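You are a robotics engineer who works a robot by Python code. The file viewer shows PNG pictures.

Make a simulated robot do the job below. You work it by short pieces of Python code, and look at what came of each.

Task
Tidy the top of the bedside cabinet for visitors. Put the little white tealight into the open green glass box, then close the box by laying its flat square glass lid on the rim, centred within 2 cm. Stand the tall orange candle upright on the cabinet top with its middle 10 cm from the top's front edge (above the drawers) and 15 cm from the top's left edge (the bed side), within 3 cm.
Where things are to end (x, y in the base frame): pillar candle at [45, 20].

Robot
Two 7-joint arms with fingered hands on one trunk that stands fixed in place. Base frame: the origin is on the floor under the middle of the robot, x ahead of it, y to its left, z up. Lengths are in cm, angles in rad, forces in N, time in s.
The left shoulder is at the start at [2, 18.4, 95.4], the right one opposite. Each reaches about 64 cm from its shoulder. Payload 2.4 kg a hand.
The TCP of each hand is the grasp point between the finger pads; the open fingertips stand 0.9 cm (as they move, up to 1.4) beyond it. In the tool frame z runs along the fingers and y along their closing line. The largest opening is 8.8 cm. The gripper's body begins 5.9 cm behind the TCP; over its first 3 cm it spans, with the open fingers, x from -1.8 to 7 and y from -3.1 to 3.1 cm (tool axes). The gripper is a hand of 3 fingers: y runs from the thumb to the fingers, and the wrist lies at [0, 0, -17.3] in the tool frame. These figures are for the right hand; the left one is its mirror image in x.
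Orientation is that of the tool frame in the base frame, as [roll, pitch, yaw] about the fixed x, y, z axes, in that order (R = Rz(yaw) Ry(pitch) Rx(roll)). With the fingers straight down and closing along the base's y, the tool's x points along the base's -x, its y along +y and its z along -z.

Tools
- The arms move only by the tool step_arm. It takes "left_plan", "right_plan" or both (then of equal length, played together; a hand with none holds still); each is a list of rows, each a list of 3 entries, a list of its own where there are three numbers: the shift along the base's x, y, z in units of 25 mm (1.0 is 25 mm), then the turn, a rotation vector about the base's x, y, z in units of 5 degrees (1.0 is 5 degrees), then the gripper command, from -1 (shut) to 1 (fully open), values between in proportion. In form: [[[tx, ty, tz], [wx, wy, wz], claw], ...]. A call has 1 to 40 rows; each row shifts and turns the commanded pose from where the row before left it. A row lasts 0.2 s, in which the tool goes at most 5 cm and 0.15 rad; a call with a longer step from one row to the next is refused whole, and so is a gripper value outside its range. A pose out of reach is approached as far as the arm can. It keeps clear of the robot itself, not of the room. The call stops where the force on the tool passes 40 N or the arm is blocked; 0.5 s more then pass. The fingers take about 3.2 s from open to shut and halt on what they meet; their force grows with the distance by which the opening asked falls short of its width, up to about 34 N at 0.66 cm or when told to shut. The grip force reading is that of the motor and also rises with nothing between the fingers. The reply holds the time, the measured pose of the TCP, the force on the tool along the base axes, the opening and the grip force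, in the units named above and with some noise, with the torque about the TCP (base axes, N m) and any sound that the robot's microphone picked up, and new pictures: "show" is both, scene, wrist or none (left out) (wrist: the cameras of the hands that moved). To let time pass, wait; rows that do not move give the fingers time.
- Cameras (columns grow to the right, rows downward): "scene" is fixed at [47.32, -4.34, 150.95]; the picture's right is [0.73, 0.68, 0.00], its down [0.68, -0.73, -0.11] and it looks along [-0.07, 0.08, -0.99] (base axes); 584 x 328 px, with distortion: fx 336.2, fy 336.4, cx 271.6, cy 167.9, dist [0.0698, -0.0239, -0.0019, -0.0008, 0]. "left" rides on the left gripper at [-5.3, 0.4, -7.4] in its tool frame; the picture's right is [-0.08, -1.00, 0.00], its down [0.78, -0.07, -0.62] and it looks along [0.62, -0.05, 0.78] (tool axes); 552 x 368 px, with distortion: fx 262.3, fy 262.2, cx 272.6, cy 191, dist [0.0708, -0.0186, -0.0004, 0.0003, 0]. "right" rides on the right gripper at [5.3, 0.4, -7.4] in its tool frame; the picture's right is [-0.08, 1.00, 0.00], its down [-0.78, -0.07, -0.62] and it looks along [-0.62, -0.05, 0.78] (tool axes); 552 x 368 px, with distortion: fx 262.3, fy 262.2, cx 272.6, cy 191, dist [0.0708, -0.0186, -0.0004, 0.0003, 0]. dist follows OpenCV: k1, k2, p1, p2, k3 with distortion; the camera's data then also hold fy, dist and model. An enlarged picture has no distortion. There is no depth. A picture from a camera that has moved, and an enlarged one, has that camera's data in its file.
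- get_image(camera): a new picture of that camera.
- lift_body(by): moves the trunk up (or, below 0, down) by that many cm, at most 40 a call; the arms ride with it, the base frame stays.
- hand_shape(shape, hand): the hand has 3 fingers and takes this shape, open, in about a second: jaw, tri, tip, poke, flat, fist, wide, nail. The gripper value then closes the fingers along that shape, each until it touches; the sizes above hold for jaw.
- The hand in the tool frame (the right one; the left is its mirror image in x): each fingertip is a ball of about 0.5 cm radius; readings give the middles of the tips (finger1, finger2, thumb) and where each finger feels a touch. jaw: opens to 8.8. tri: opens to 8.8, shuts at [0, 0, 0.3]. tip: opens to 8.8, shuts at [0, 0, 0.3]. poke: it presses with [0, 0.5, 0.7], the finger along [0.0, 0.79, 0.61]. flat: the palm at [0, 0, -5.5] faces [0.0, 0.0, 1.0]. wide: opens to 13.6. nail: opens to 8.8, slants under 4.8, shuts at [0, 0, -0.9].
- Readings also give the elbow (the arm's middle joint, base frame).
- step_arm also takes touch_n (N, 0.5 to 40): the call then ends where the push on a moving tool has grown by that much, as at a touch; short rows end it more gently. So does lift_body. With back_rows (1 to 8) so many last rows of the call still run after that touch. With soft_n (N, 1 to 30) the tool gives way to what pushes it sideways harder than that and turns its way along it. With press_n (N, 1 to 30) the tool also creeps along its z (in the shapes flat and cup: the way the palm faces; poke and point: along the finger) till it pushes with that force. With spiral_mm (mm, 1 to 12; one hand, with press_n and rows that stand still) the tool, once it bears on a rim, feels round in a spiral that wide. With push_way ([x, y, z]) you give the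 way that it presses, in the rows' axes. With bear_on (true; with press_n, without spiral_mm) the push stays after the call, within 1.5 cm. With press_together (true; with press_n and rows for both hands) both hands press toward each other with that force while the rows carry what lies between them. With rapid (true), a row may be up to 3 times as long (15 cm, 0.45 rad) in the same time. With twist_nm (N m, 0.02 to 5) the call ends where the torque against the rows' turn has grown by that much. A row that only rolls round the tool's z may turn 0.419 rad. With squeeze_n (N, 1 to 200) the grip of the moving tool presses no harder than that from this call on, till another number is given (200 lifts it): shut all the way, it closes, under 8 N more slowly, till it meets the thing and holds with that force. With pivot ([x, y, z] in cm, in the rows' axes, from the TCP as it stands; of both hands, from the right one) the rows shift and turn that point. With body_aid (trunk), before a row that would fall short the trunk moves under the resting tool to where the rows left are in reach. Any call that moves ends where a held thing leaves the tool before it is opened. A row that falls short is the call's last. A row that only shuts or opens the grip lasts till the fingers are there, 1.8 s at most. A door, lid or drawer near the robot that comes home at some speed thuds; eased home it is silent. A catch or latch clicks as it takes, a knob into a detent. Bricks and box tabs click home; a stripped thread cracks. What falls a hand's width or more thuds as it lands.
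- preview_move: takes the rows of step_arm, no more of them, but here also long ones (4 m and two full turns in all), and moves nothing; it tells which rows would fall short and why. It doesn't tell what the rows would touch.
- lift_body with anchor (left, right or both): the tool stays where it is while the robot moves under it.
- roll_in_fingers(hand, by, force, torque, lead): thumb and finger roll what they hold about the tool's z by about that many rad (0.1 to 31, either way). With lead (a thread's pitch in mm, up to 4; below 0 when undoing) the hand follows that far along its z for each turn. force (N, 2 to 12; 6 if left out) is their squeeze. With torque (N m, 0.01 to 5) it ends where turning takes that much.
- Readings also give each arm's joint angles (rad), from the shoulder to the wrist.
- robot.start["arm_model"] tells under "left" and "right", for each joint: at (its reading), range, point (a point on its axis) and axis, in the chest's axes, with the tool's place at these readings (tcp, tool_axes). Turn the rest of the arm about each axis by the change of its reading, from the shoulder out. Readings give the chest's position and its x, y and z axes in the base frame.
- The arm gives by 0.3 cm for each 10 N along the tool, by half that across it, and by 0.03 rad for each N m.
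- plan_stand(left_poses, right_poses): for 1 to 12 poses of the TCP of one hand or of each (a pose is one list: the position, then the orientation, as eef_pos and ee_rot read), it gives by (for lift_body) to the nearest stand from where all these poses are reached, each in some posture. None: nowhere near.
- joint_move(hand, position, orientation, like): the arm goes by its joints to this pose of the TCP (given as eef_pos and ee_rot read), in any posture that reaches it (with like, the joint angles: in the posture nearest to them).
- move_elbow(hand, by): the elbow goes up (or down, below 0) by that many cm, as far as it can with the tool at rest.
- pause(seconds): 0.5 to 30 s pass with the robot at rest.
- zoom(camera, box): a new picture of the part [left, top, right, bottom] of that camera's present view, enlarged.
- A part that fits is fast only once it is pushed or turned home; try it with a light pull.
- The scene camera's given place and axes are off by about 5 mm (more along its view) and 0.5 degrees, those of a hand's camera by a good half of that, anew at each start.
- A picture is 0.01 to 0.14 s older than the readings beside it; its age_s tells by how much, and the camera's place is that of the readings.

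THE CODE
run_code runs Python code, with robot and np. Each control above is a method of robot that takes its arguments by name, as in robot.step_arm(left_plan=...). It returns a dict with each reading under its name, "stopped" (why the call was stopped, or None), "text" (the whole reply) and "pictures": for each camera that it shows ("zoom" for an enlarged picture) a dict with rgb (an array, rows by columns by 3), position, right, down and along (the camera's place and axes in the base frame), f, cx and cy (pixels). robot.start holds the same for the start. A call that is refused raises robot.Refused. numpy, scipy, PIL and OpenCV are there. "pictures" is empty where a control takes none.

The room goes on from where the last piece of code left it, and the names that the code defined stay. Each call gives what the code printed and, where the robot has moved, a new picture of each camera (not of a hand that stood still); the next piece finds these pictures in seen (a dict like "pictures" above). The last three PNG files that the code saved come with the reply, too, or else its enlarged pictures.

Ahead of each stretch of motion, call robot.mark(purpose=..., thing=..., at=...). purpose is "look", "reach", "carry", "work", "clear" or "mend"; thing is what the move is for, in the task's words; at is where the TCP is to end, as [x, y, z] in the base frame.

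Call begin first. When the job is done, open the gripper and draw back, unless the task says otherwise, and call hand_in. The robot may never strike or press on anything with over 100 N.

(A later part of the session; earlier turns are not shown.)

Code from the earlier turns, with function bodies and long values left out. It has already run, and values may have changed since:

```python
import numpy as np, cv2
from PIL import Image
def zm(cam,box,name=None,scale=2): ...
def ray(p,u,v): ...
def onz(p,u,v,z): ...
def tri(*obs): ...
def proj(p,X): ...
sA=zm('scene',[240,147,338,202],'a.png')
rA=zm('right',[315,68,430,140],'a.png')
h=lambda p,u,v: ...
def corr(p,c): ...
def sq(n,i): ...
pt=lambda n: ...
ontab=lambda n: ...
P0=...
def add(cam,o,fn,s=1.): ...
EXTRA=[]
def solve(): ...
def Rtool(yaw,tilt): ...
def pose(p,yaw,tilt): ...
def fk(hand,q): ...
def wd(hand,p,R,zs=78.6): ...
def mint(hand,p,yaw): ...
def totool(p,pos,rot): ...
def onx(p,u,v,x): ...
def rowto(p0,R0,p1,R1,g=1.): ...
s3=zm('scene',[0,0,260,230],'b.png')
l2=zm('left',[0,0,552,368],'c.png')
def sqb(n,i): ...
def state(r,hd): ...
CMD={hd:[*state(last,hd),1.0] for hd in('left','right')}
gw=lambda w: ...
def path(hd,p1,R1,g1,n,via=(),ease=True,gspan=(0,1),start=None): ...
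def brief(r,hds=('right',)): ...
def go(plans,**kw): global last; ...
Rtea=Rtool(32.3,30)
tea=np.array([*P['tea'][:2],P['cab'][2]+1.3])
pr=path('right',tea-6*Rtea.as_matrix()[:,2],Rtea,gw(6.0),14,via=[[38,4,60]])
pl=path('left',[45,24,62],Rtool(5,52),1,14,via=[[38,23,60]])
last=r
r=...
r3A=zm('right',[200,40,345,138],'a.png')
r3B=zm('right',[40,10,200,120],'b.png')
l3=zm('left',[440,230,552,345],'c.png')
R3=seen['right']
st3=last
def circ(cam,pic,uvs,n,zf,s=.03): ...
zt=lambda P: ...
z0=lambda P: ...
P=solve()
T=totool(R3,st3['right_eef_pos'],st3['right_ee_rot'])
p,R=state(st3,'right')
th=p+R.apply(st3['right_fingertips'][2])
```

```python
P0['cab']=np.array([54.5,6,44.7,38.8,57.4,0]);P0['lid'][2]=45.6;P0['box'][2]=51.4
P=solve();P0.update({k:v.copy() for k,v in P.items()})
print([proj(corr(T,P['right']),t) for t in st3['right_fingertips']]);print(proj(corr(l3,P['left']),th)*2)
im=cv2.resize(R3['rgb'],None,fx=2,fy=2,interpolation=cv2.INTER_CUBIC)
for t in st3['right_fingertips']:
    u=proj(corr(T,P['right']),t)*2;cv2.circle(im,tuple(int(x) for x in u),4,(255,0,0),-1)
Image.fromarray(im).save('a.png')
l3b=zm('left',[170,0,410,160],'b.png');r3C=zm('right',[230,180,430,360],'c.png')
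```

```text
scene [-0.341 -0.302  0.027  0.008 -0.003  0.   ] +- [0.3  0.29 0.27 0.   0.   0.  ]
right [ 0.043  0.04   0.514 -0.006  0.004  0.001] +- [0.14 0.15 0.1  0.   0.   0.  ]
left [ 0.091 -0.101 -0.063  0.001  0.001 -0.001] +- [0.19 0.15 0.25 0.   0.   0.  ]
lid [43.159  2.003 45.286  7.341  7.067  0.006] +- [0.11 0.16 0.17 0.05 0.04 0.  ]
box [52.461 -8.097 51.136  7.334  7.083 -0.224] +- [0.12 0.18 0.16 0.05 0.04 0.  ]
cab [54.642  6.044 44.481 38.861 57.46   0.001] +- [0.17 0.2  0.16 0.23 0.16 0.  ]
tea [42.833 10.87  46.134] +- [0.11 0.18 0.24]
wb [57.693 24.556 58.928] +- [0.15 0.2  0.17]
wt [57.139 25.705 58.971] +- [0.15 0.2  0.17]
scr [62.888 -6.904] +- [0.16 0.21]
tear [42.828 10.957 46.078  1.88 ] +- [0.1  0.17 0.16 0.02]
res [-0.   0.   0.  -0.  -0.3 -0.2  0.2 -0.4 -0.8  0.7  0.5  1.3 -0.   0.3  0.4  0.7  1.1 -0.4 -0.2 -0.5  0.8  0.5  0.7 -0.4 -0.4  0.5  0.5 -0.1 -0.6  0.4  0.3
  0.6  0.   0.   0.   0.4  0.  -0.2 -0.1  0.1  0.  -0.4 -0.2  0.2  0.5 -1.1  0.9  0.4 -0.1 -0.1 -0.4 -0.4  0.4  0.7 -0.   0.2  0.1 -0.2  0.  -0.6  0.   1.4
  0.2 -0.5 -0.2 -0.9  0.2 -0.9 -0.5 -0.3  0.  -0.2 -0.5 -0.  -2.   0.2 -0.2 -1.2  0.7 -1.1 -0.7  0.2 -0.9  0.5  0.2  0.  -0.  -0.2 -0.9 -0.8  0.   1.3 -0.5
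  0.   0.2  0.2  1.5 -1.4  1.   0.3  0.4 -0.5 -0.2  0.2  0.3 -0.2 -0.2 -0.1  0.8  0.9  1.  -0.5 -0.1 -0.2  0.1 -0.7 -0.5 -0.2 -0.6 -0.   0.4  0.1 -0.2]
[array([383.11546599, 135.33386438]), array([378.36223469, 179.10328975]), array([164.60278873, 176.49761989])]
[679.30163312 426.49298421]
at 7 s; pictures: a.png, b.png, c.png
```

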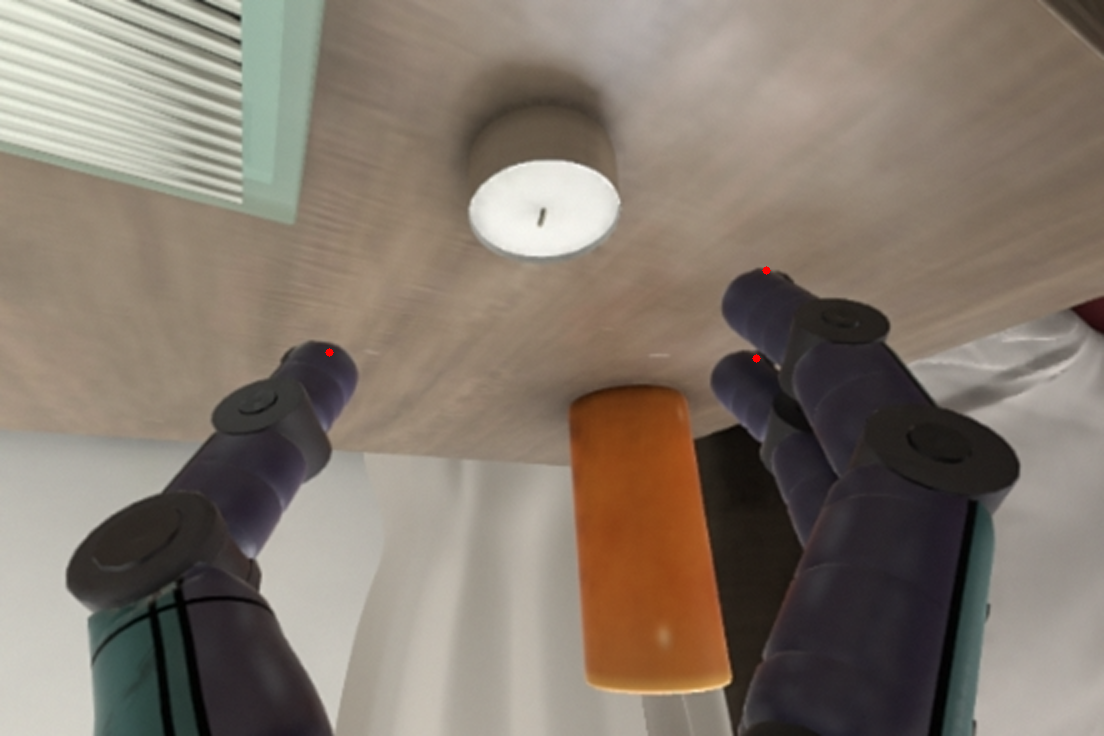

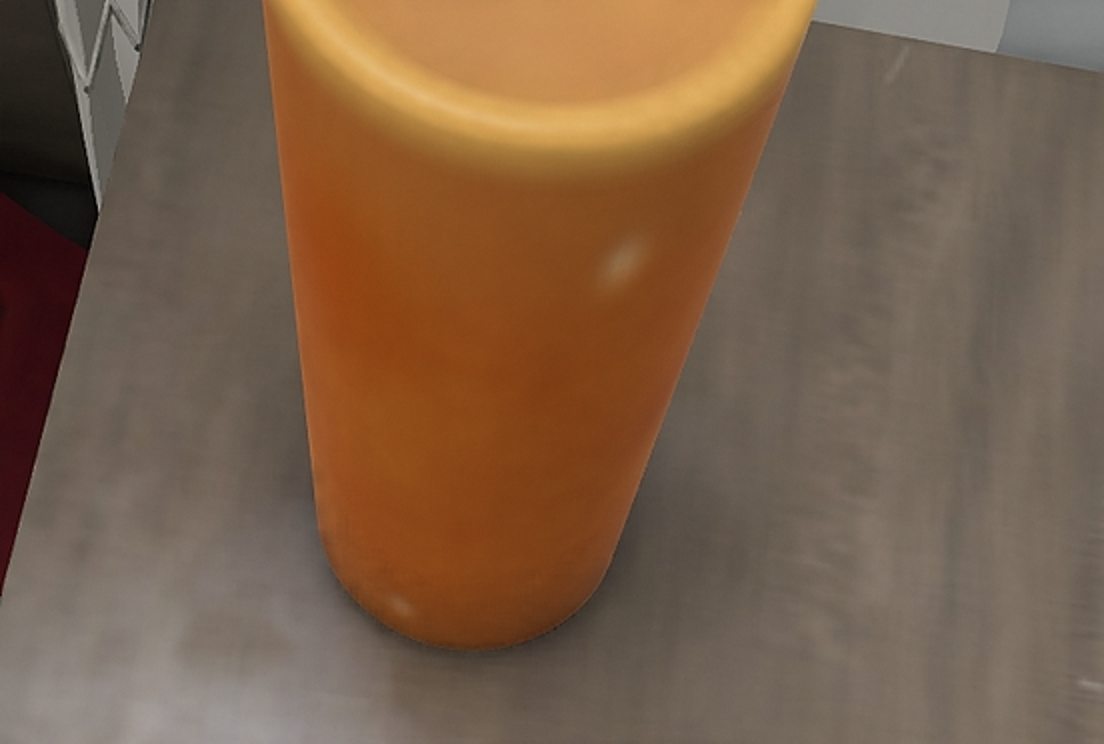

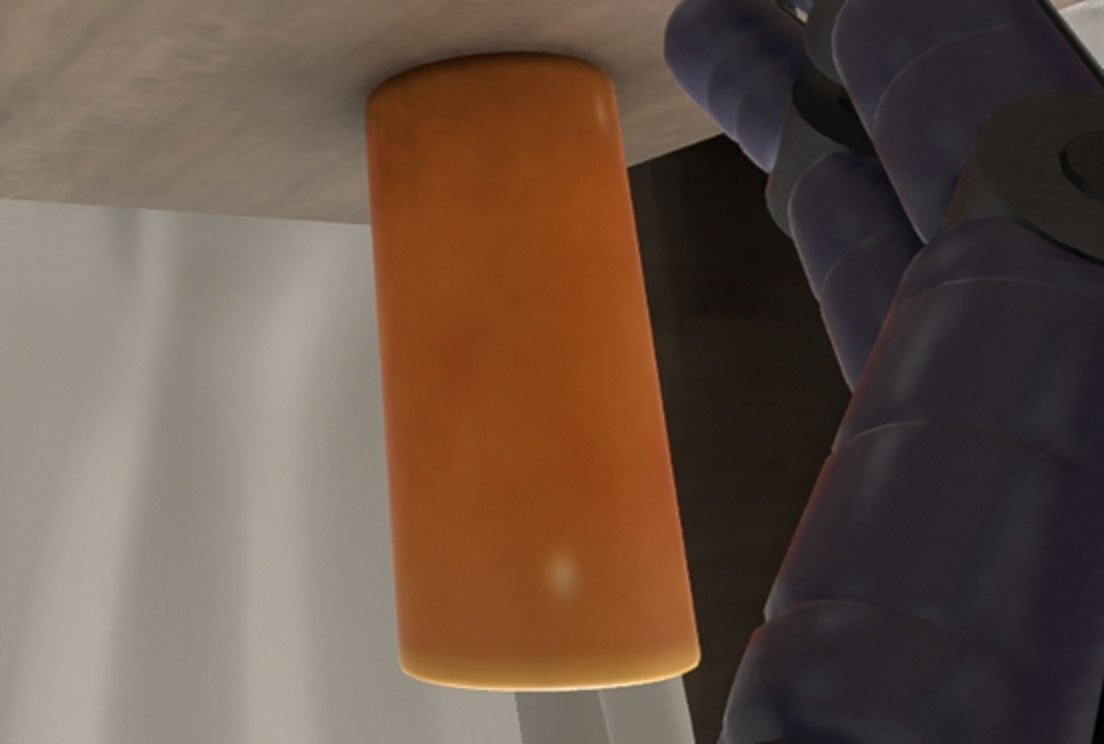

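```python
zt_=Rtea.as_matrix()[:,2]
g=np.array([42.83,10.93,45.55])-0.3*zt_
robot.mark(purpose='reach',thing='little white tealight',at=[float(v) for v in g])
pr=path('right',g,Rtea,gw(5.2),8)
print(robot.preview_move(right_plan=pr[0])['text'])
r=go({'right':pr},touch_n=4)
```

```text
every row is in reach
right fingertips at the last pose, as now bent (base frame): [[40.5, 13.6, 45.0], [41.6, 14.3, 45.8], [44.9, 7.8, 45.5]]
t 10.1 stopped None chest [0.08, 0.16, 78.57]
  right_eef_pos [42.67, 10.87, 45.89]
  right_ee_rot [3.137, 0.525, -2.581]
  right_wrist_force [0.0, -0.1, -0.2]
  right_torque [0.01, -0.04, -0.01]
  right_width 5.27
  right_finger_force 0.1
  right_shape tip
  right_fingertips [[0.82, 3.26, 0.28], [-0.78, 3.19, 0.32], [-0.09, -3.18, 0.3]]
  right_joint angles [1.384, -0.393, 0.665, 0.675, -1.374, -0.48, -0.866]
  right_elbow [22.59, -7.86, 72.65]
  right joints allow a turn about the tool's z of [3.84, -2.094]
  > right joints allow a turn about the tool's z of: [3.84, -2.094]
at 10 s; pictures: scene, right
```

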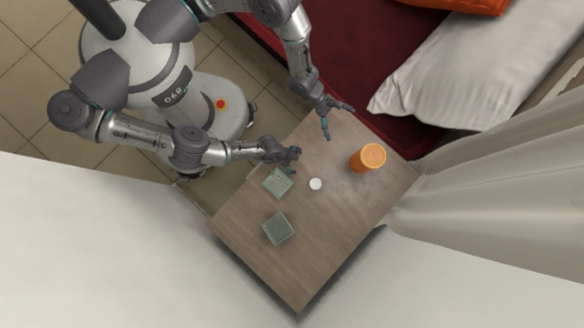

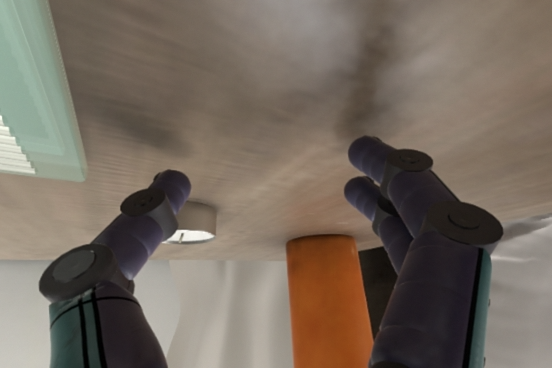

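```python
print(last['text'])
st4=last;R4=seen['right']
s4=zm('scene',[240,140,350,202],'a.png');r4=zm('right',[130,160,260,260],'b.png');l4=zm('left',[280,120,552,368],'c.png')
```

```text
clock: 10.1
left_eef_pos: [45.02, 23.97, 62.01]
left_ee_rot: [3.137, 0.909, -3.053]
left_wrist_force: [0.1, 0.2, 0.9]
left_torque: [0.03, -0.01, -0.02]
left_width: 8.79
left_finger_force: 0.1
left_shape: jaw
left_fingertips: [[-0.77, 4.93, 0.22], [0.85, 4.98, 0.32], [-0.09, -4.98, 0.26]]
left_joint angles: [2.307, 0.248, 0.007, 1.946, 0.072, 0.559, 1.318]
left_elbow: [20.88, 24.47, 92.48]
right_eef_pos: [42.67, 10.87, 45.89]
right_ee_rot: [3.137, 0.525, -2.581]
right_wrist_force: [0.0, -0.1, -0.2]
right_torque: [0.01, -0.04, -0.01]
right_width: 5.27
right_finger_force: 0.1
right_shape: tip
right_fingertips: [[0.82, 3.26, 0.28], [-0.78, 3.19, 0.32], [-0.09, -3.18, 0.3]]
right_joint angles: [1.384, -0.393, 0.665, 0.675, -1.374, -0.48, -0.866]
right_elbow: [22.59, -7.86, 72.65]
right joints allow a turn about the tool's z of: [3.84, -2.094]
trunk travel left (down, up): [0.0, 83.0]
chest position: [0.08, 0.16, 78.57]
chest axes: [[1.0, 0.0, -0.0003], [0.0, 1.0, -0.0001], [0.0003, 0.0001, 1.0]]
at 10 s; pictures: a.png, b.png, c.png
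```

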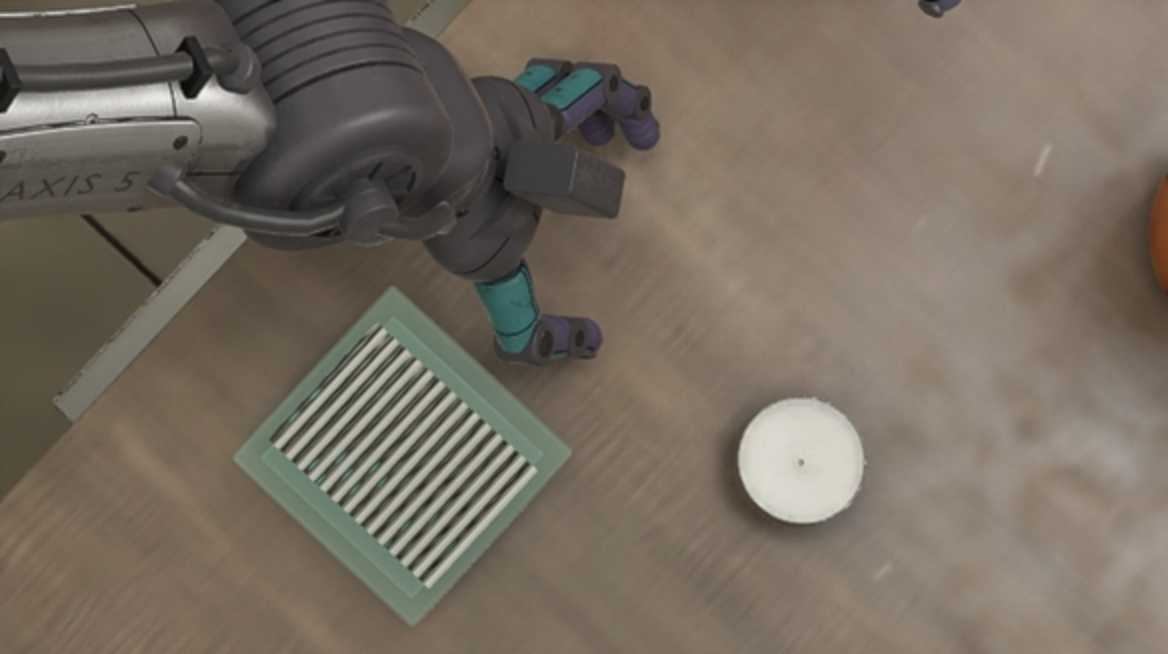

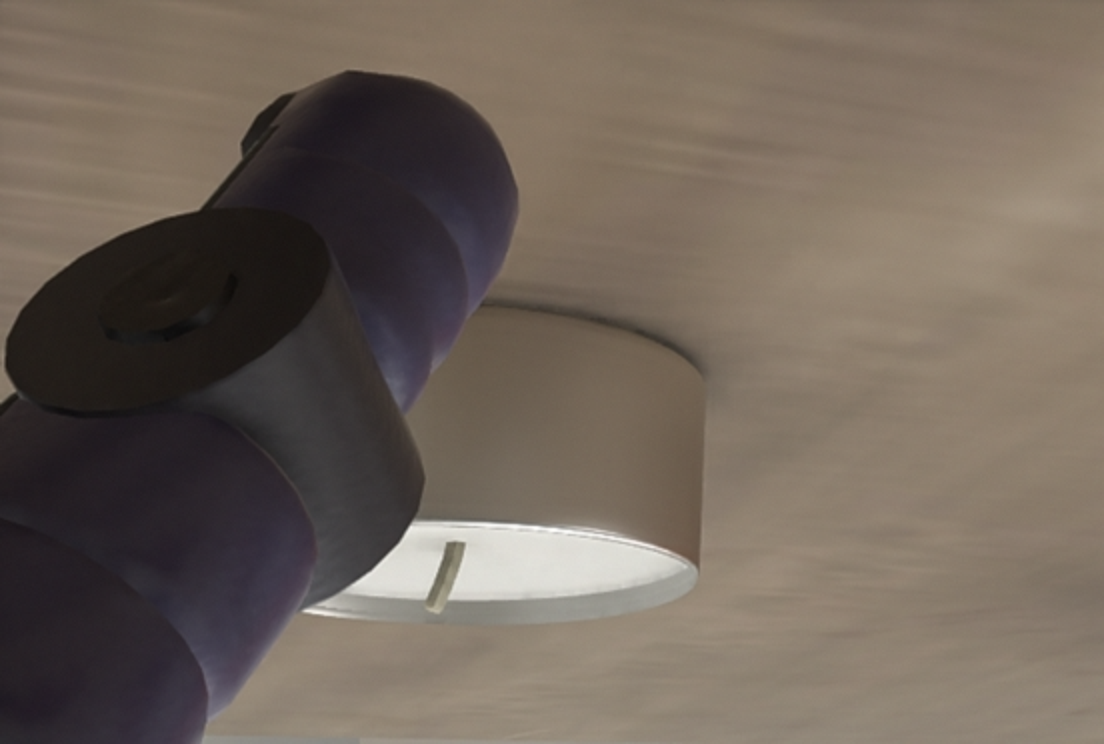

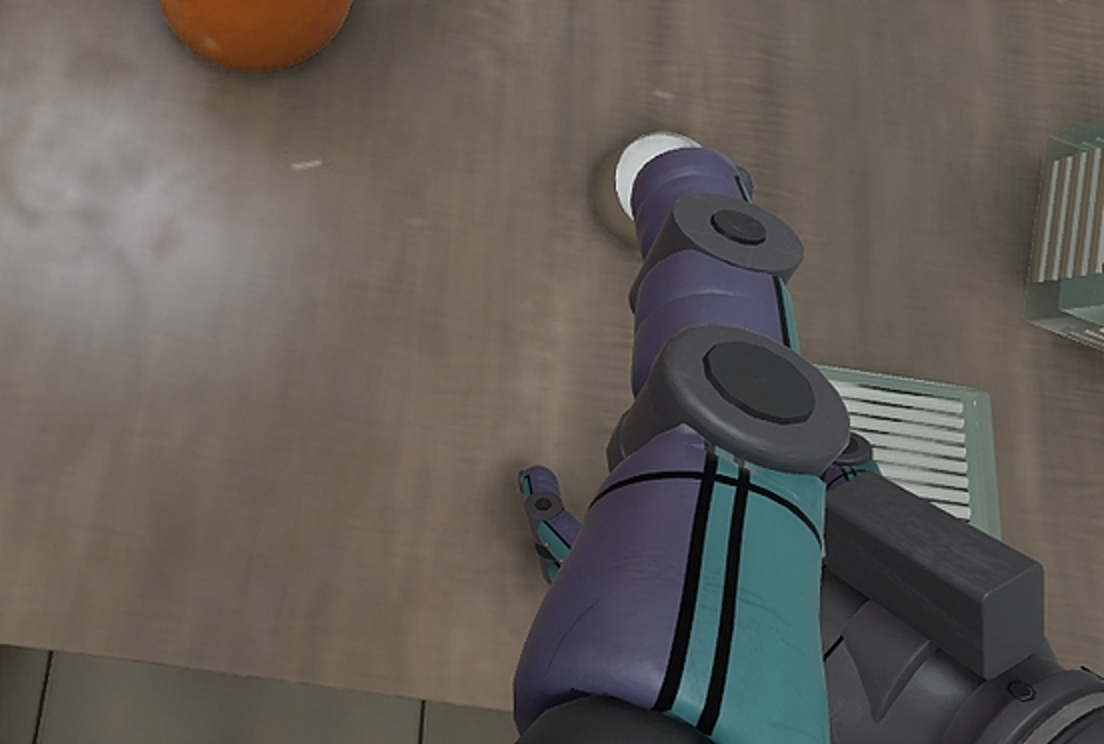

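```python
Cs=lambda p:corr(p,P['scene']);Cr=lambda p:corr(p,P['right']);Cl=lambda p:corr(p,P['left'])
print('tea new',onz(*h(Cs(s4),801,460),46.08),tri(h(Cs(s4),801,461),h(Cr(r4),456,543)))
for i,uv in enumerate([(393,285),(233,458),(413,627),(572,453)]): print(onz(*h(Cs(s4),*uv),45.29).round(2),sq('lid',i)(P).round(2))
t2=onz(*h(Cs(s4),801,460),46.08);t2[2]=45.55
for hd,sh in(('right',[2.05,-18.27,78.6]),('left',[2.05,18.59,78.6])):
    print(hd,'tea',np.linalg.norm(t2-sh),'box',np.linalg.norm(np.array([52.46,-8.1,48.5])-sh))
for yaw in(-20,-10,0):
  for t in(28,32,35,38):
    R=Rtool(yaw,t);p=t2-.3*R.as_matrix()[:,2];print(yaw,t,wd('left',p,R))
r=robot.preview_move(right_plan=[rowto(*CMD['right'][:2],t2,Rtool(29,55))]);print(r['text'])
T=totool(R4,st4['right_eef_pos'],st4['right_ee_rot']);print(T['position'])
print('thumb',onx(T,173,187,0),onx(T,142,201,.7),onx(T,73,264,.85))
print('f1',onx(T,367,154,.82),onx(T,411,157,1.45),onx(T,465,219,1.6))
sb2=zm('scene',[230,202,328,257],'a.png')
```

```text
tea new [51.86491532  9.86640453 46.08      ] (array([51.91,  9.85, 45.63]), [0.05, 0.05])
[39.45  5.57 45.29] [39.47  5.51 45.29]
[39.48 -1.48 45.29] [39.51 -1.55 45.29]
[46.8  -1.51 45.29] [46.85 -1.51 45.29]
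[46.77  5.49 45.29] [46.81  5.56 45.29]
right tea 66.07182113882457 box 59.586970052185066
left tea 60.414645631169876 box 64.49445092409114
-20 28 45.9
-20 32 45.18
-20 35 44.71
-20 38 44.29
-10 28 45.75
-10 32 45.01
-10 35 44.52
-10 38 44.09
0 28 45.88
0 32 45.16
0 35 44.69
0 38 44.26
right hand would fall short: row 1 (row 1: joint 2 at its end (1 is at the shoulder); short by 5.1 cm and 0.227 rad; no clear posture reaches the last pose from here; with body_aid the robot looks for a place from which the rows are in reach)
right fingertips at the last pose, as now bent (base frame): [[50.2, 12.5, 44.7], [51.0, 13.0, 46.0], [53.7, 7.2, 45.3]]
[ 5.44460043  0.37929886 -7.19668385]
thumb [ 0.   -3.66  0.31] [ 0.7  -3.87 -1.25] [ 0.85 -4.43 -3.5 ]
f1 [0.82 3.05 0.27] [ 1.45  3.72 -1.07] [ 1.6   3.66 -3.55]
at 10 s; pictures: scene, a.png
```

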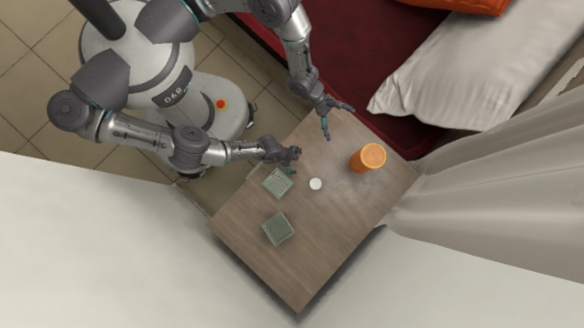

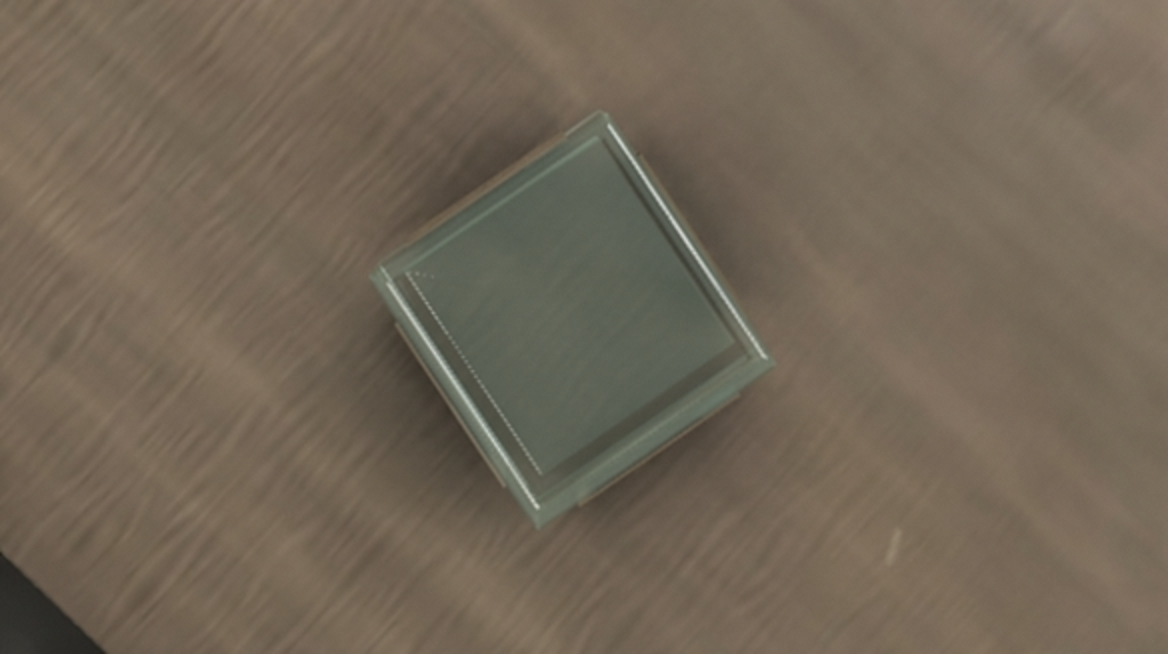

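```python
Rl=Rtool(-10,31);zl=Rl.as_matrix()[:,2]
t2=np.array([51.88,9.86,45.55])
robot.mark(purpose='mend',thing='little white tealight',at=[float(v) for v in t2-.3*zl])
pr=path('right',[38,-1.5,54],Rtea,gw(6.0),13,via=[[39,8.5,54]])
pl=path('left',t2-5.3*zl,Rl,gw(6.0),13,via=[[47,16,60]],gspan=(0,.6))
pv=robot.preview_move(left_plan=pl[0],right_plan=pr[0])['text'];print(pv)
if pv.startswith('every'): r=go({'left':pl,'right':pr})
```

```text
every row is in reach
left fingertips at the last pose, as now bent (base frame): [[50.9, 15.0, 50.3], [49.5, 15.2, 49.5], [48.5, 5.4, 49.9]]
right fingertips at the last pose, as now bent (base frame): [[35.9, 0.9, 53.3], [37.1, 1.6, 54.1], [39.9, -4.2, 53.7]]
t 13.2 stopped None chest [-0.08, -0.03, 78.67]
  left_eef_pos [49.14, 10.21, 50.07]
  left_ee_rot [3.138, 0.545, 2.969]
  left_wrist_force [-1.1, 0.7, 0.5]
  left_torque [0.0, 0.01, -0.01]
  left_width 5.85
  left_finger_force 0.1
  left_shape jaw
  left_fingertips [[-0.75, 3.52, 0.26], [0.81, 3.52, 0.33], [-0.04, -3.6, 0.31]]
  left_joint angles [1.796, -0.19, 0.005, 1.173, 0.284, -0.075, 1.318]
  left_elbow [25.28, 13.79, 81.28]
  left joints allow a turn about the tool's z of [5.585, -2.443]
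  right_eef_pos [38.09, -1.52, 53.81]
  right_ee_rot [3.137, 0.527, -2.581]
  right_wrist_force [0.0, 0.4, 0.1]
  right_torque [-0.01, 0.01, -0.03]
  right_width 5.9
  right_finger_force 0.0
  right_shape tip
  right_fingertips [[0.81, 3.49, 0.36], [-0.71, 3.52, 0.42], [0.0, -3.56, 0.37]]
  right_joint angles [1.936, 0.131, 0.663, 1.798, -2.18, -0.468, -0.007]
  right_elbow [24.82, -19.96, 85.03]
  right joints allow a turn about the tool's z of [4.363, -4.014]
  > left joints allow a turn about the tool's z of: [5.585, -2.443]
  > right joints allow a turn about the tool's z of: [4.363, -4.014]
at 13 s; pictures: scene, right, left
```

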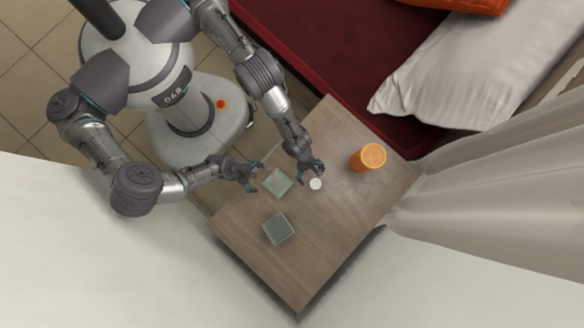

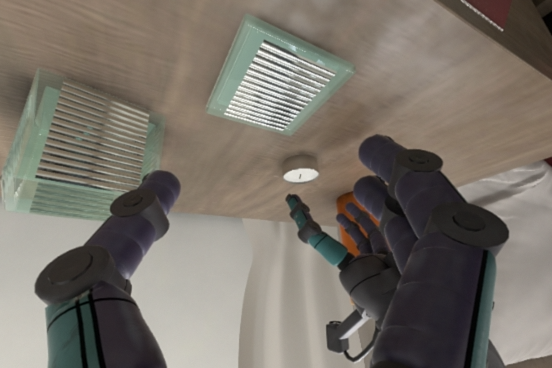

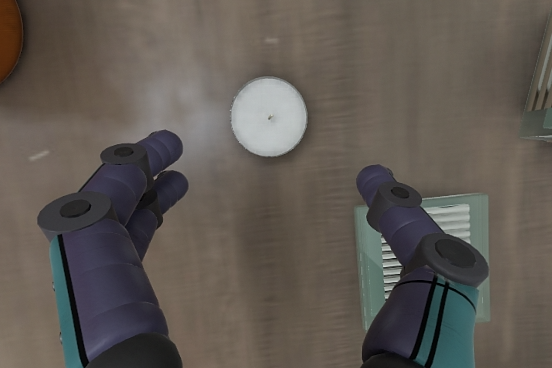

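```python
L5=seen['left'];R5=seen['right'];st5=last
print(onz(Cl(L5),269,116.5,46.08),onz(L5,269,116.5,46.08),tri((Cl(L5),269.5,117),(Cr(R5),300.5,174)))
r5A=zm('right',[190,0,380,190],'a.png');r5B=zm('right',[0,55,200,230],'b.png');s5=zm('scene',[70,140,230,230],'c.png')
def ony(p,u,v,y):
    o,d=ray(p,u,v);return (o+d*(y-o[1])/d[1]).round(2)
print('wall end',tri(h(Cs(s3),590,529),h(Cl(l2),849,244)))
```

```text
[51.89046736  9.86675534 46.08      ] [51.77208196  9.97927941 46.08      ] (array([51.9 ,  9.84, 45.83]), [0.01, 0.01])
wall end (array([ 11.31, -25.75,  12.57]), [0.4, 0.4])
at 13 s; pictures: a.png, b.png, c.png
```

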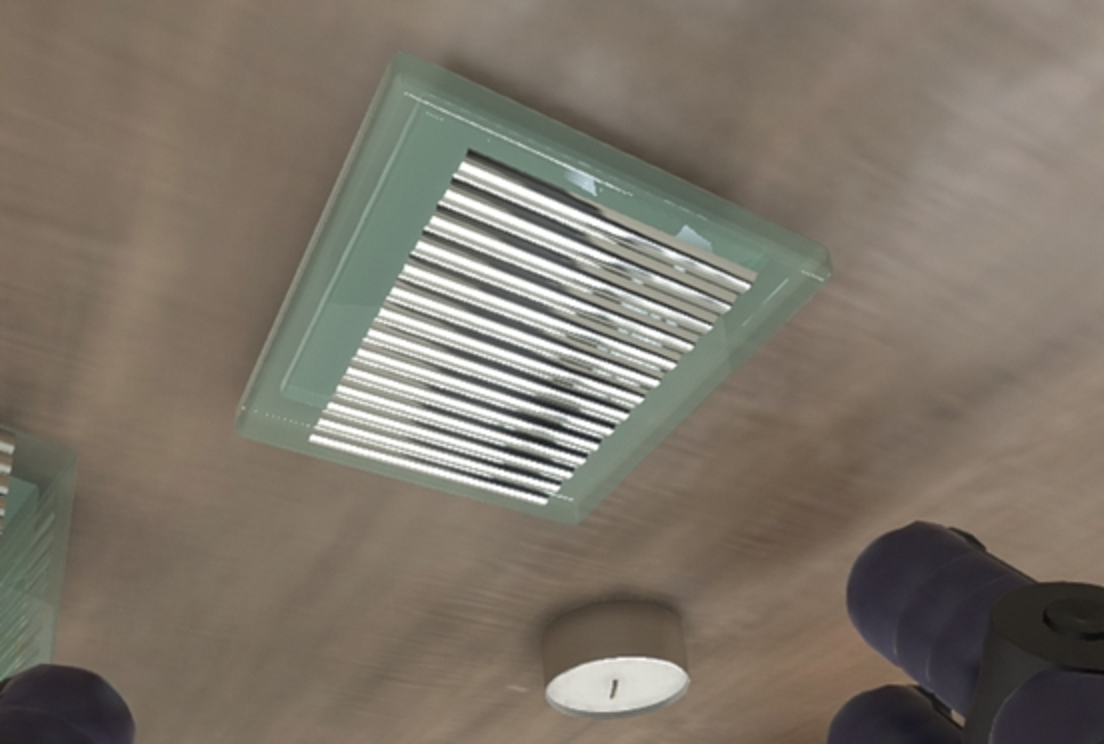

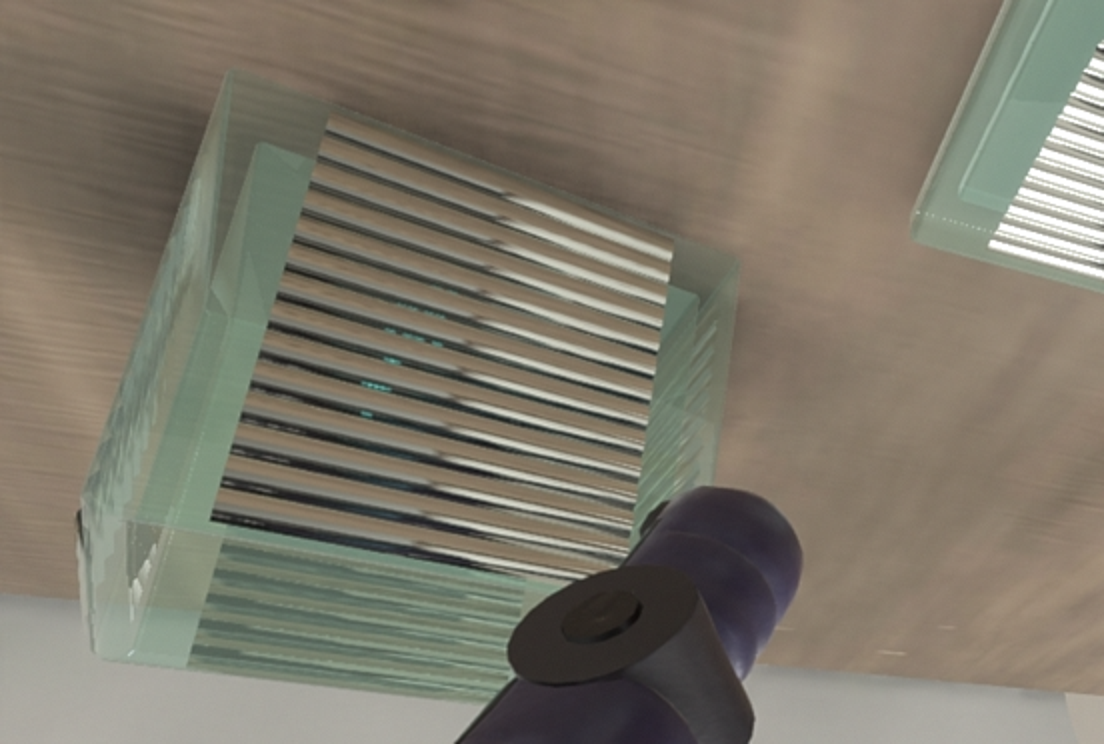

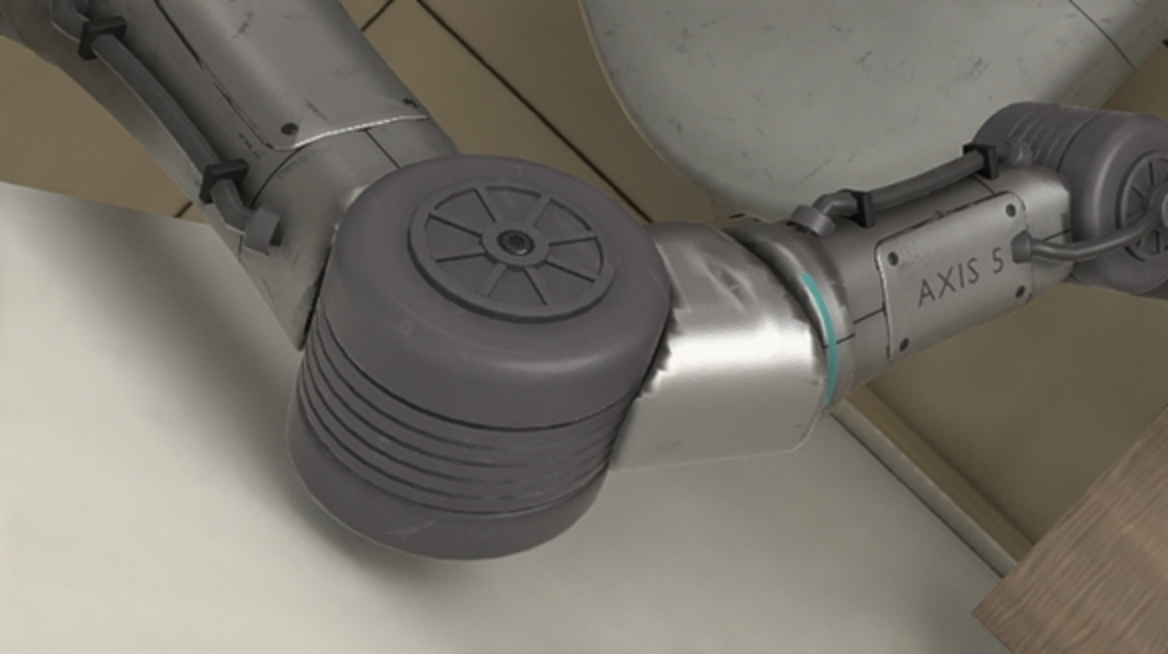

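```python
robot.mark(purpose='mend',thing='right elbow clear of the wall',at=[38,-1.5,54])
r=robot.move_elbow(hand='right',by=2);brief(r);last=r
t2=np.array([51.89,9.86,45.55])
robot.mark(purpose='mend',thing='little white tealight',at=[float(v) for v in t2-.3*zl])
r=go({'left':path('left',t2-.3*zl,Rl,gw(6.0),6)},touch_n=4)
```

```text
t 14.0 stopped None chest [-0.08, -0.02, 78.7]
  right_eef_pos [38.11, -1.48, 53.85]
  right_ee_rot [3.137, 0.527, -2.581]
  right_wrist_force [-0.2, 0.2, 0.7]
  right_torque [0.01, -0.01, 0.0]
  right_width 5.9
  right_finger_force 0.1
  right_shape tip
  right_fingertips [[0.81, 3.49, 0.36], [-0.71, 3.52, 0.42], [0.0, -3.56, 0.37]]
  right_joint angles [2.016, 0.014, 0.534, 1.796, -2.286, -0.347, 0.229]
  right_elbow [24.74, -17.42, 87.05]
t 16.4 stopped None chest [-0.07, -0.03, 78.69]
  left_eef_pos [51.76, 9.81, 45.9]
  left_ee_rot [3.138, 0.545, 2.969]
  left_wrist_force [-0.7, -0.1, 0.0]
  left_torque [0.0, -0.01, 0.02]
  left_width 5.85
  left_finger_force 0.1
  left_shape jaw
  left_fingertips [[-0.75, 3.52, 0.26], [0.81, 3.52, 0.33], [-0.04, -3.6, 0.31]]
  left_joint angles [1.461, -0.216, -0.162, 0.635, 0.297, -0.293, 1.408]
  left_elbow [25.14, 14.1, 73.51]
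  left joints allow a turn about the tool's z of [5.061, -1.92]
  > left joints allow a turn about the tool's z of: [5.061, -1.92]
at 16 s; pictures: scene, left
```

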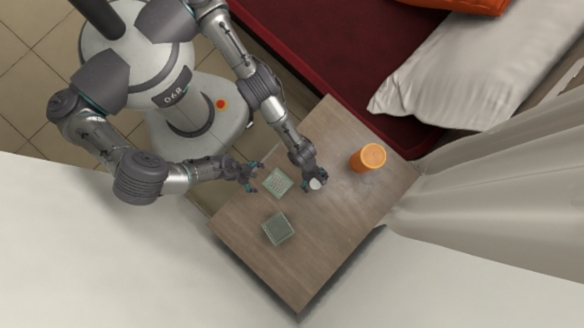

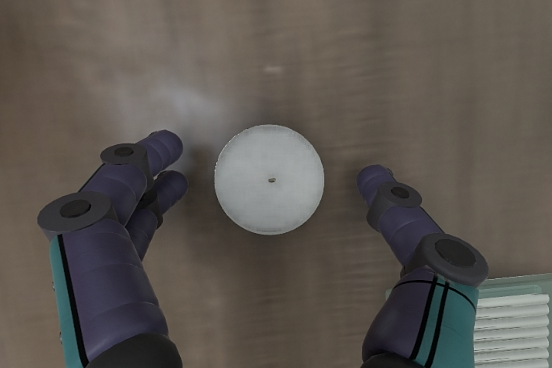

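```python
r6=zm('right',[245,135,365,215],'a.png')
p,R=state(last,'left')
for t in last['left_fingertips']:
    X=p+R.apply(t);print(X.round(2),proj(Cr(r6),X)*2)
```

```text
[53.12 13.15 46.08] [679.63875005 461.65416652]
[51.84 13.37 45.21] [750.89818493 360.81158753]
[51.34  6.23 45.64] [256.95212356 270.52593636]
at 16 s; pictures: a.png
```

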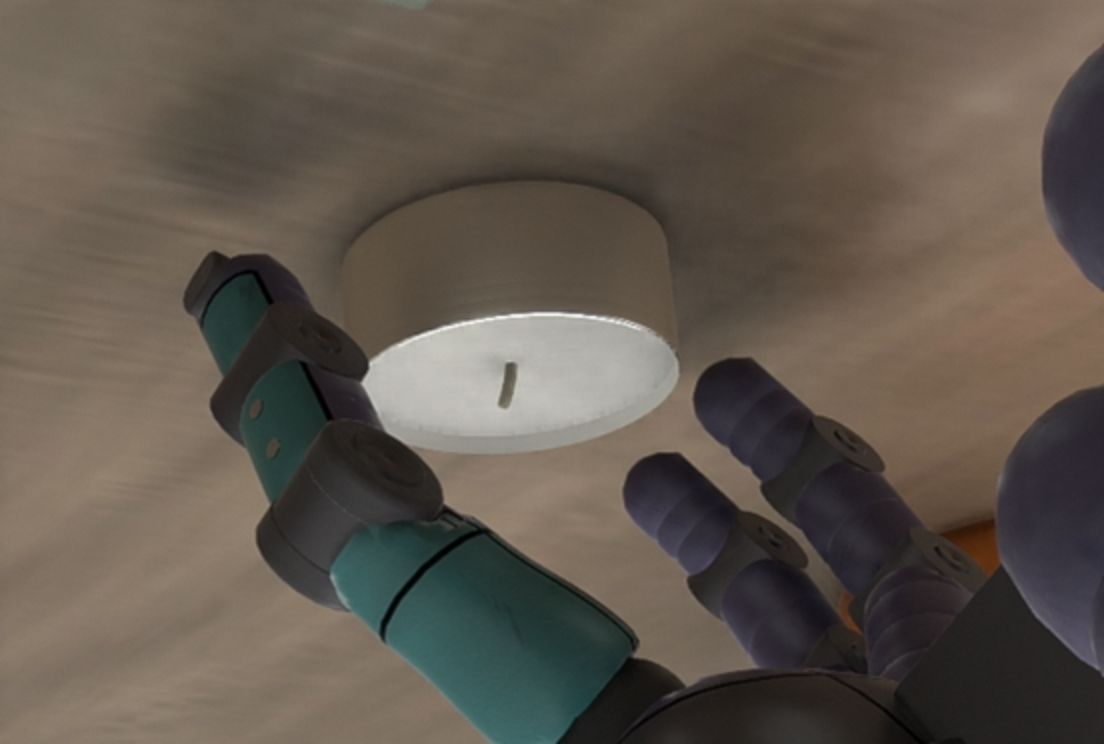

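```python
g2=CMD['left'][0]+[-.1,0,-.5]
robot.mark(purpose='mend',thing='little white tealight',at=[float(v) for v in g2])
r=go({'left':path('left',g2,Rl,gw(5.0),2,ease=False)},touch_n=3)
if not r['stopped']:
    r=go({'left':path('left',g2,Rl,-1,2,gspan=(0,.01))},squeeze_n=8)
r6=zm('right',[245,135,365,215],'a.png')
```

```text
t 17.3 stopped None chest [-0.08, -0.03, 78.69]
  left_eef_pos [51.73, 9.92, 45.36]
  left_ee_rot [3.138, 0.545, 2.969]
  left_wrist_force [0.3, -0.4, 0.4]
  left_torque [0.06, 0.04, -0.01]
  left_width 4.22
  left_finger_force 0.0
  left_shape jaw
  left_fingertips [[-0.87, 2.68, 0.47], [0.81, 2.66, 0.31], [-0.05, -2.71, 0.34]]
  left_touch [None, [1.1, 2.84, 0.87], None]
  left_joint angles [1.443, -0.213, -0.164, 0.627, 0.295, -0.284, 1.408]
  left_elbow [24.88, 13.63, 73.1]
  left joints allow a turn about the tool's z of [5.061, -1.92]
  > left joints allow a turn about the tool's z of: [5.061, -1.92]
t 19.3 stopped None chest [-0.08, -0.03, 78.69]
  left_eef_pos [51.73, 9.89, 45.35]
  left_ee_rot [3.138, 0.545, 2.969]
  left_wrist_force [0.9, -0.6, 1.4]
  left_mean force [0.06, 0.25, 0.49]
  left_torque [0.05, -0.02, -0.02]
  left_width 3.32
  left_finger_force 5.3
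  left_shape jaw
  left_fingertips [[-0.77, 2.19, 0.32], [0.82, 2.28, 0.27], [0.01, -2.23, 0.28]]
  left_touch [[-0.77, 1.94, 0.29], [0.85, 1.97, 0.49], [0.01, -1.8, 0.13]]
  left_joint angles [1.443, -0.215, -0.166, 0.625, 0.295, -0.284, 1.408]
  left_elbow [24.89, 13.88, 73.11]
  left joints allow a turn about the tool's z of [5.061, -1.92]
  > left joints allow a turn about the tool's z of: [5.061, -1.92]
at 19 s; pictures: scene, left, a.png
```

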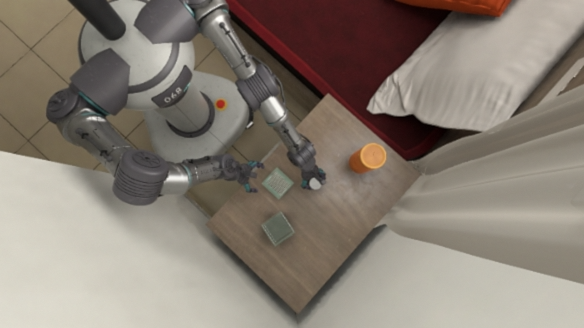

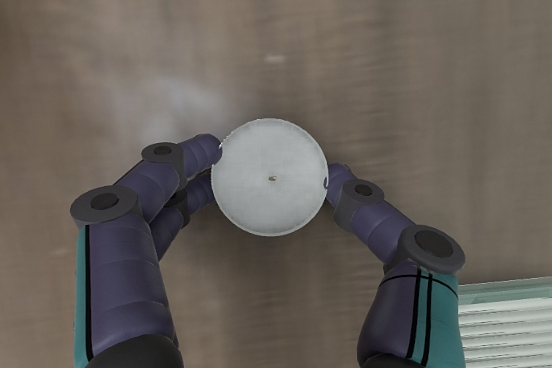

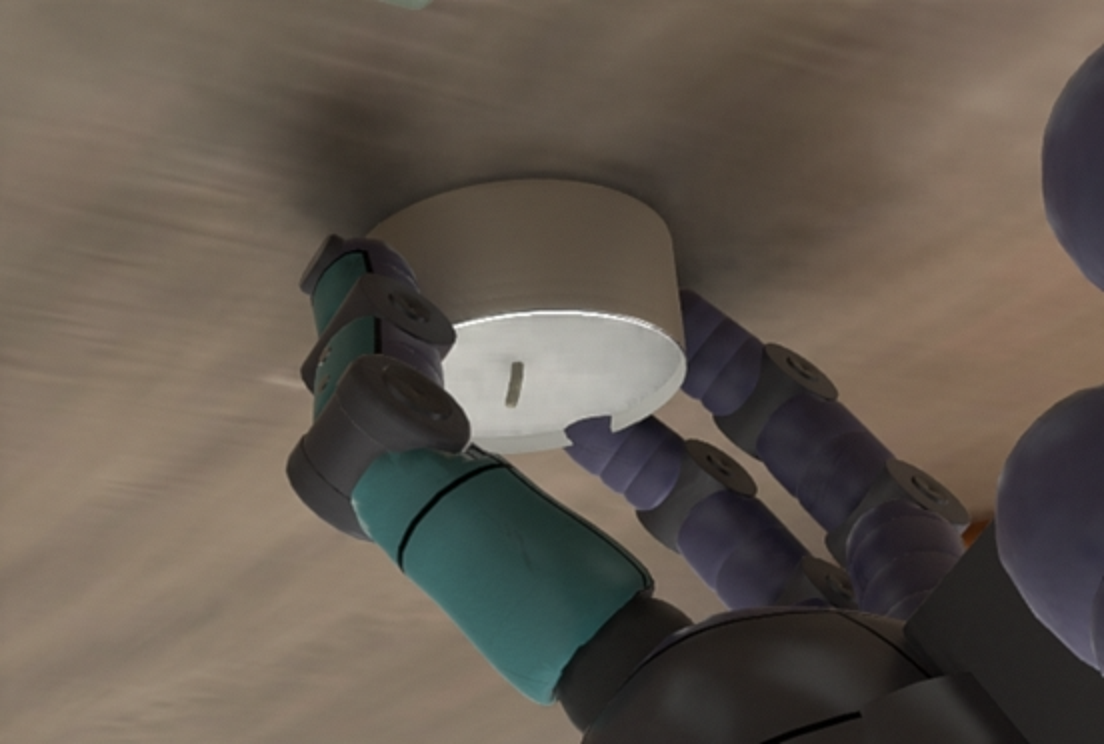

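```python
g3=np.array([42.3,10.9,g2[2]+.08])
robot.mark(purpose='mend',thing='little white tealight',at=[float(v) for v in g3])
pl=path('left',g3,Rl,-1,12,via=[g2+[0,0,3.2],g3+[0,0,3.2]])
pv=robot.preview_move(left_plan=pl[0])['text'];print(pv)
if pv.startswith('every'): r=go({'left':pl})
r6=zm('right',[300,40,480,170],'a.png')
```

```text
every row is in reach
left fingertips at the last pose, as now bent (base frame): [[43.5, 12.9, 45.6], [42.2, 13.2, 44.7], [42.1, 8.7, 45.1]]
t 22.1 stopped None chest [-0.07, -0.03, 78.69]
  left_eef_pos [42.31, 10.88, 45.37]
  left_ee_rot [3.138, 0.545, 2.969]
  left_wrist_force [-1.1, 0.6, 0.1]
  left_torque [-0.02, 0.02, 0.02]
  left_width 3.3
  left_finger_force 5.4
  left_shape jaw
  left_fingertips [[-0.75, 2.16, 0.37], [0.82, 2.28, 0.27], [0.01, -2.23, 0.28]]
  left_touch [[-0.64, 2.0, 0.33], [0.68, 2.04, 0.33], [-0.03, -1.81, 0.21]]
  left_joint angles [1.766, -0.106, 0.127, 1.518, 0.23, 0.307, 1.26]
  left_elbow [25.95, 15.8, 80.56]
  left joints allow a turn about the tool's z of [5.236, -4.189]
  > left joints allow a turn about the tool's z of: [5.236, -4.189]
at 22 s; pictures: scene, left, a.png
```

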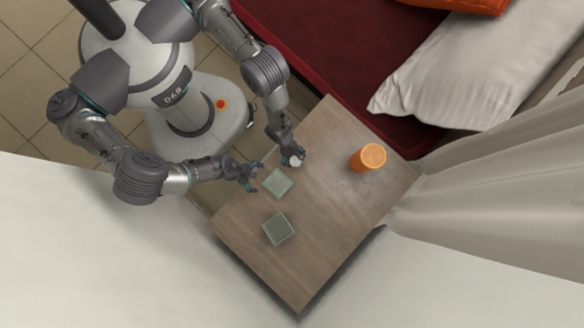

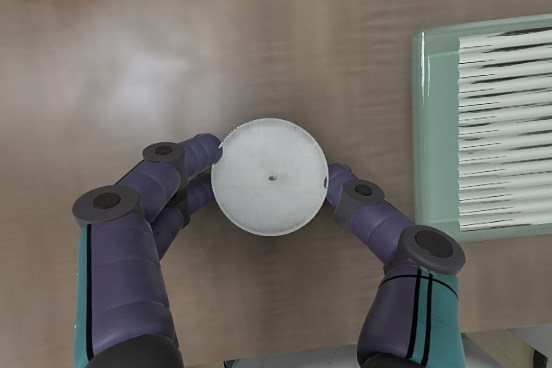

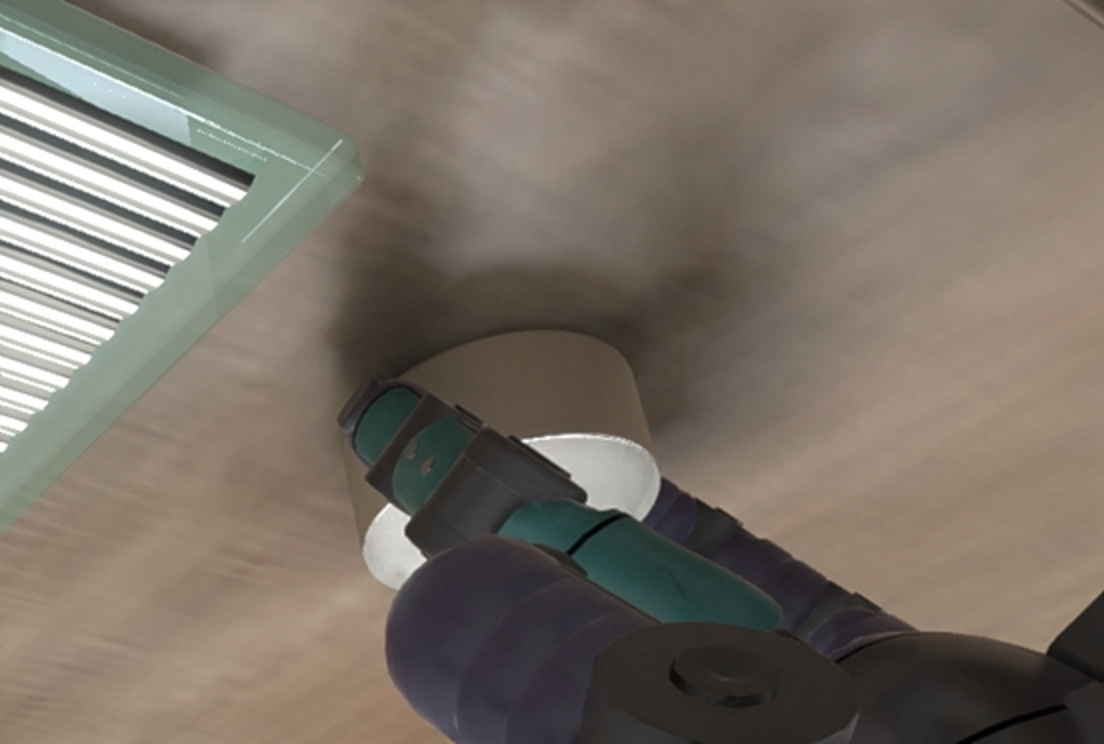

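```python
t3=onz(Cl(seen['left']),270,177,46.08);print(t3);t3[2]=45.25
robot.mark(purpose='clear',thing='little white tealight',at=[45,24,62])
r=go({'left':path('left',g3,Rl,gw(5.6),1)})
robot.mark(purpose='reach',thing='little white tealight',at=[float(v) for v in t3-.3*zt_])
Z=lambda g,n:[[[0,0,0],[0,0,0],float(g)] for _ in range(n)]
pl=path('left',[45,24,62],Rtool(5,52),1,14,via=[g3+[-.5,0,10]],gspan=(.25,1));pl=(pl[0]+Z(1,2),pl[1])
pr=path('right',t3-5*zt_,Rtea,gw(6.0),10,via=[[38,6,54]]);pr=(Z(gw(6.0),6)+pr[0],pr[1])
pv=robot.preview_move(left_plan=pl[0],right_plan=pr[0])['text'];print(pv)
if pv.startswith('every') and r['left_width']>4.8: r=go({'left':pl,'right':pr})
```

```text
[42.52512424 10.91236635 46.08      ]
t 23.5 stopped None chest [-0.07, -0.03, 78.69]
  left_eef_pos [42.29, 10.89, 45.37]
  left_ee_rot [3.138, 0.545, 2.969]
  left_wrist_force [0.1, 0.5, 0.1]
  left_mean force [0.01, -0.05, -0.08]
  left_torque [-0.02, 0.0, -0.03]
  left_width 5.41
  left_finger_force 0.1
  left_shape jaw
  left_fingertips [[-0.79, 3.34, 0.38], [0.88, 3.41, 0.26], [0.04, -3.42, 0.31]]
  left_joint angles [1.766, -0.106, 0.127, 1.518, 0.23, 0.307, 1.26]
  left_elbow [25.91, 15.61, 80.63]
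  left joints allow a turn about the tool's z of [5.236, -4.189]
  > left joints allow a turn about the tool's z of: [5.236, -4.189]
every row is in reach
left fingertips at the last pose, as now bent (base frame): [[45.5, 27.3, 62.4], [44.4, 27.3, 61.2], [45.5, 20.6, 61.8]]
right fingertips at the last pose, as now bent (base frame): [[38.2, 12.2, 48.8], [39.4, 13.0, 49.6], [42.5, 6.7, 49.3]]
t 27.2 stopped None chest [0.05, 0.01, 78.6]
  left_eef_pos [44.77, 24.02, 61.97]
  left_ee_rot [-3.141, 0.903, -3.056]
  left_wrist_force [-0.3, 0.3, -0.2]
  left_torque [-0.01, 0.01, 0.03]
  left_width 8.8
  left_finger_force 0.1
  left_shape jaw
  left_fingertips [[-0.78, 4.92, 0.37], [0.77, 4.92, 0.43], [0.02, -4.99, 0.33]]
  left_joint angles [2.311, 0.246, 0.003, 1.95, 0.054, 0.552, 1.333]
  left_elbow [20.97, 24.08, 92.52]
  left joints allow a turn about the tool's z of [5.585, -3.142]
  right_eef_pos [40.46, 9.54, 49.52]
  right_ee_rot [3.137, 0.525, -2.581]
  right_wrist_force [0.4, 0.1, -0.4]
  right_torque [0.0, -0.01, -0.01]
  right_width 5.9
  right_finger_force 0.0
  right_shape tip
  right_fingertips [[0.81, 3.49, 0.36], [-0.71, 3.52, 0.42], [0.0, -3.56, 0.37]]
  right_joint angles [1.648, -0.274, 0.716, 1.162, -1.721, -0.487, -0.389]
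  right_elbow [24.56, -10.67, 78.43]
  right joints allow a turn about the tool's z of [4.189, -2.618]
  > left joints allow a turn about the tool's z of: [5.585, -3.142]
  > right joints allow a turn about the tool's z of: [4.189, -2.618]
at 27 s; pictures: scene, right, left
```

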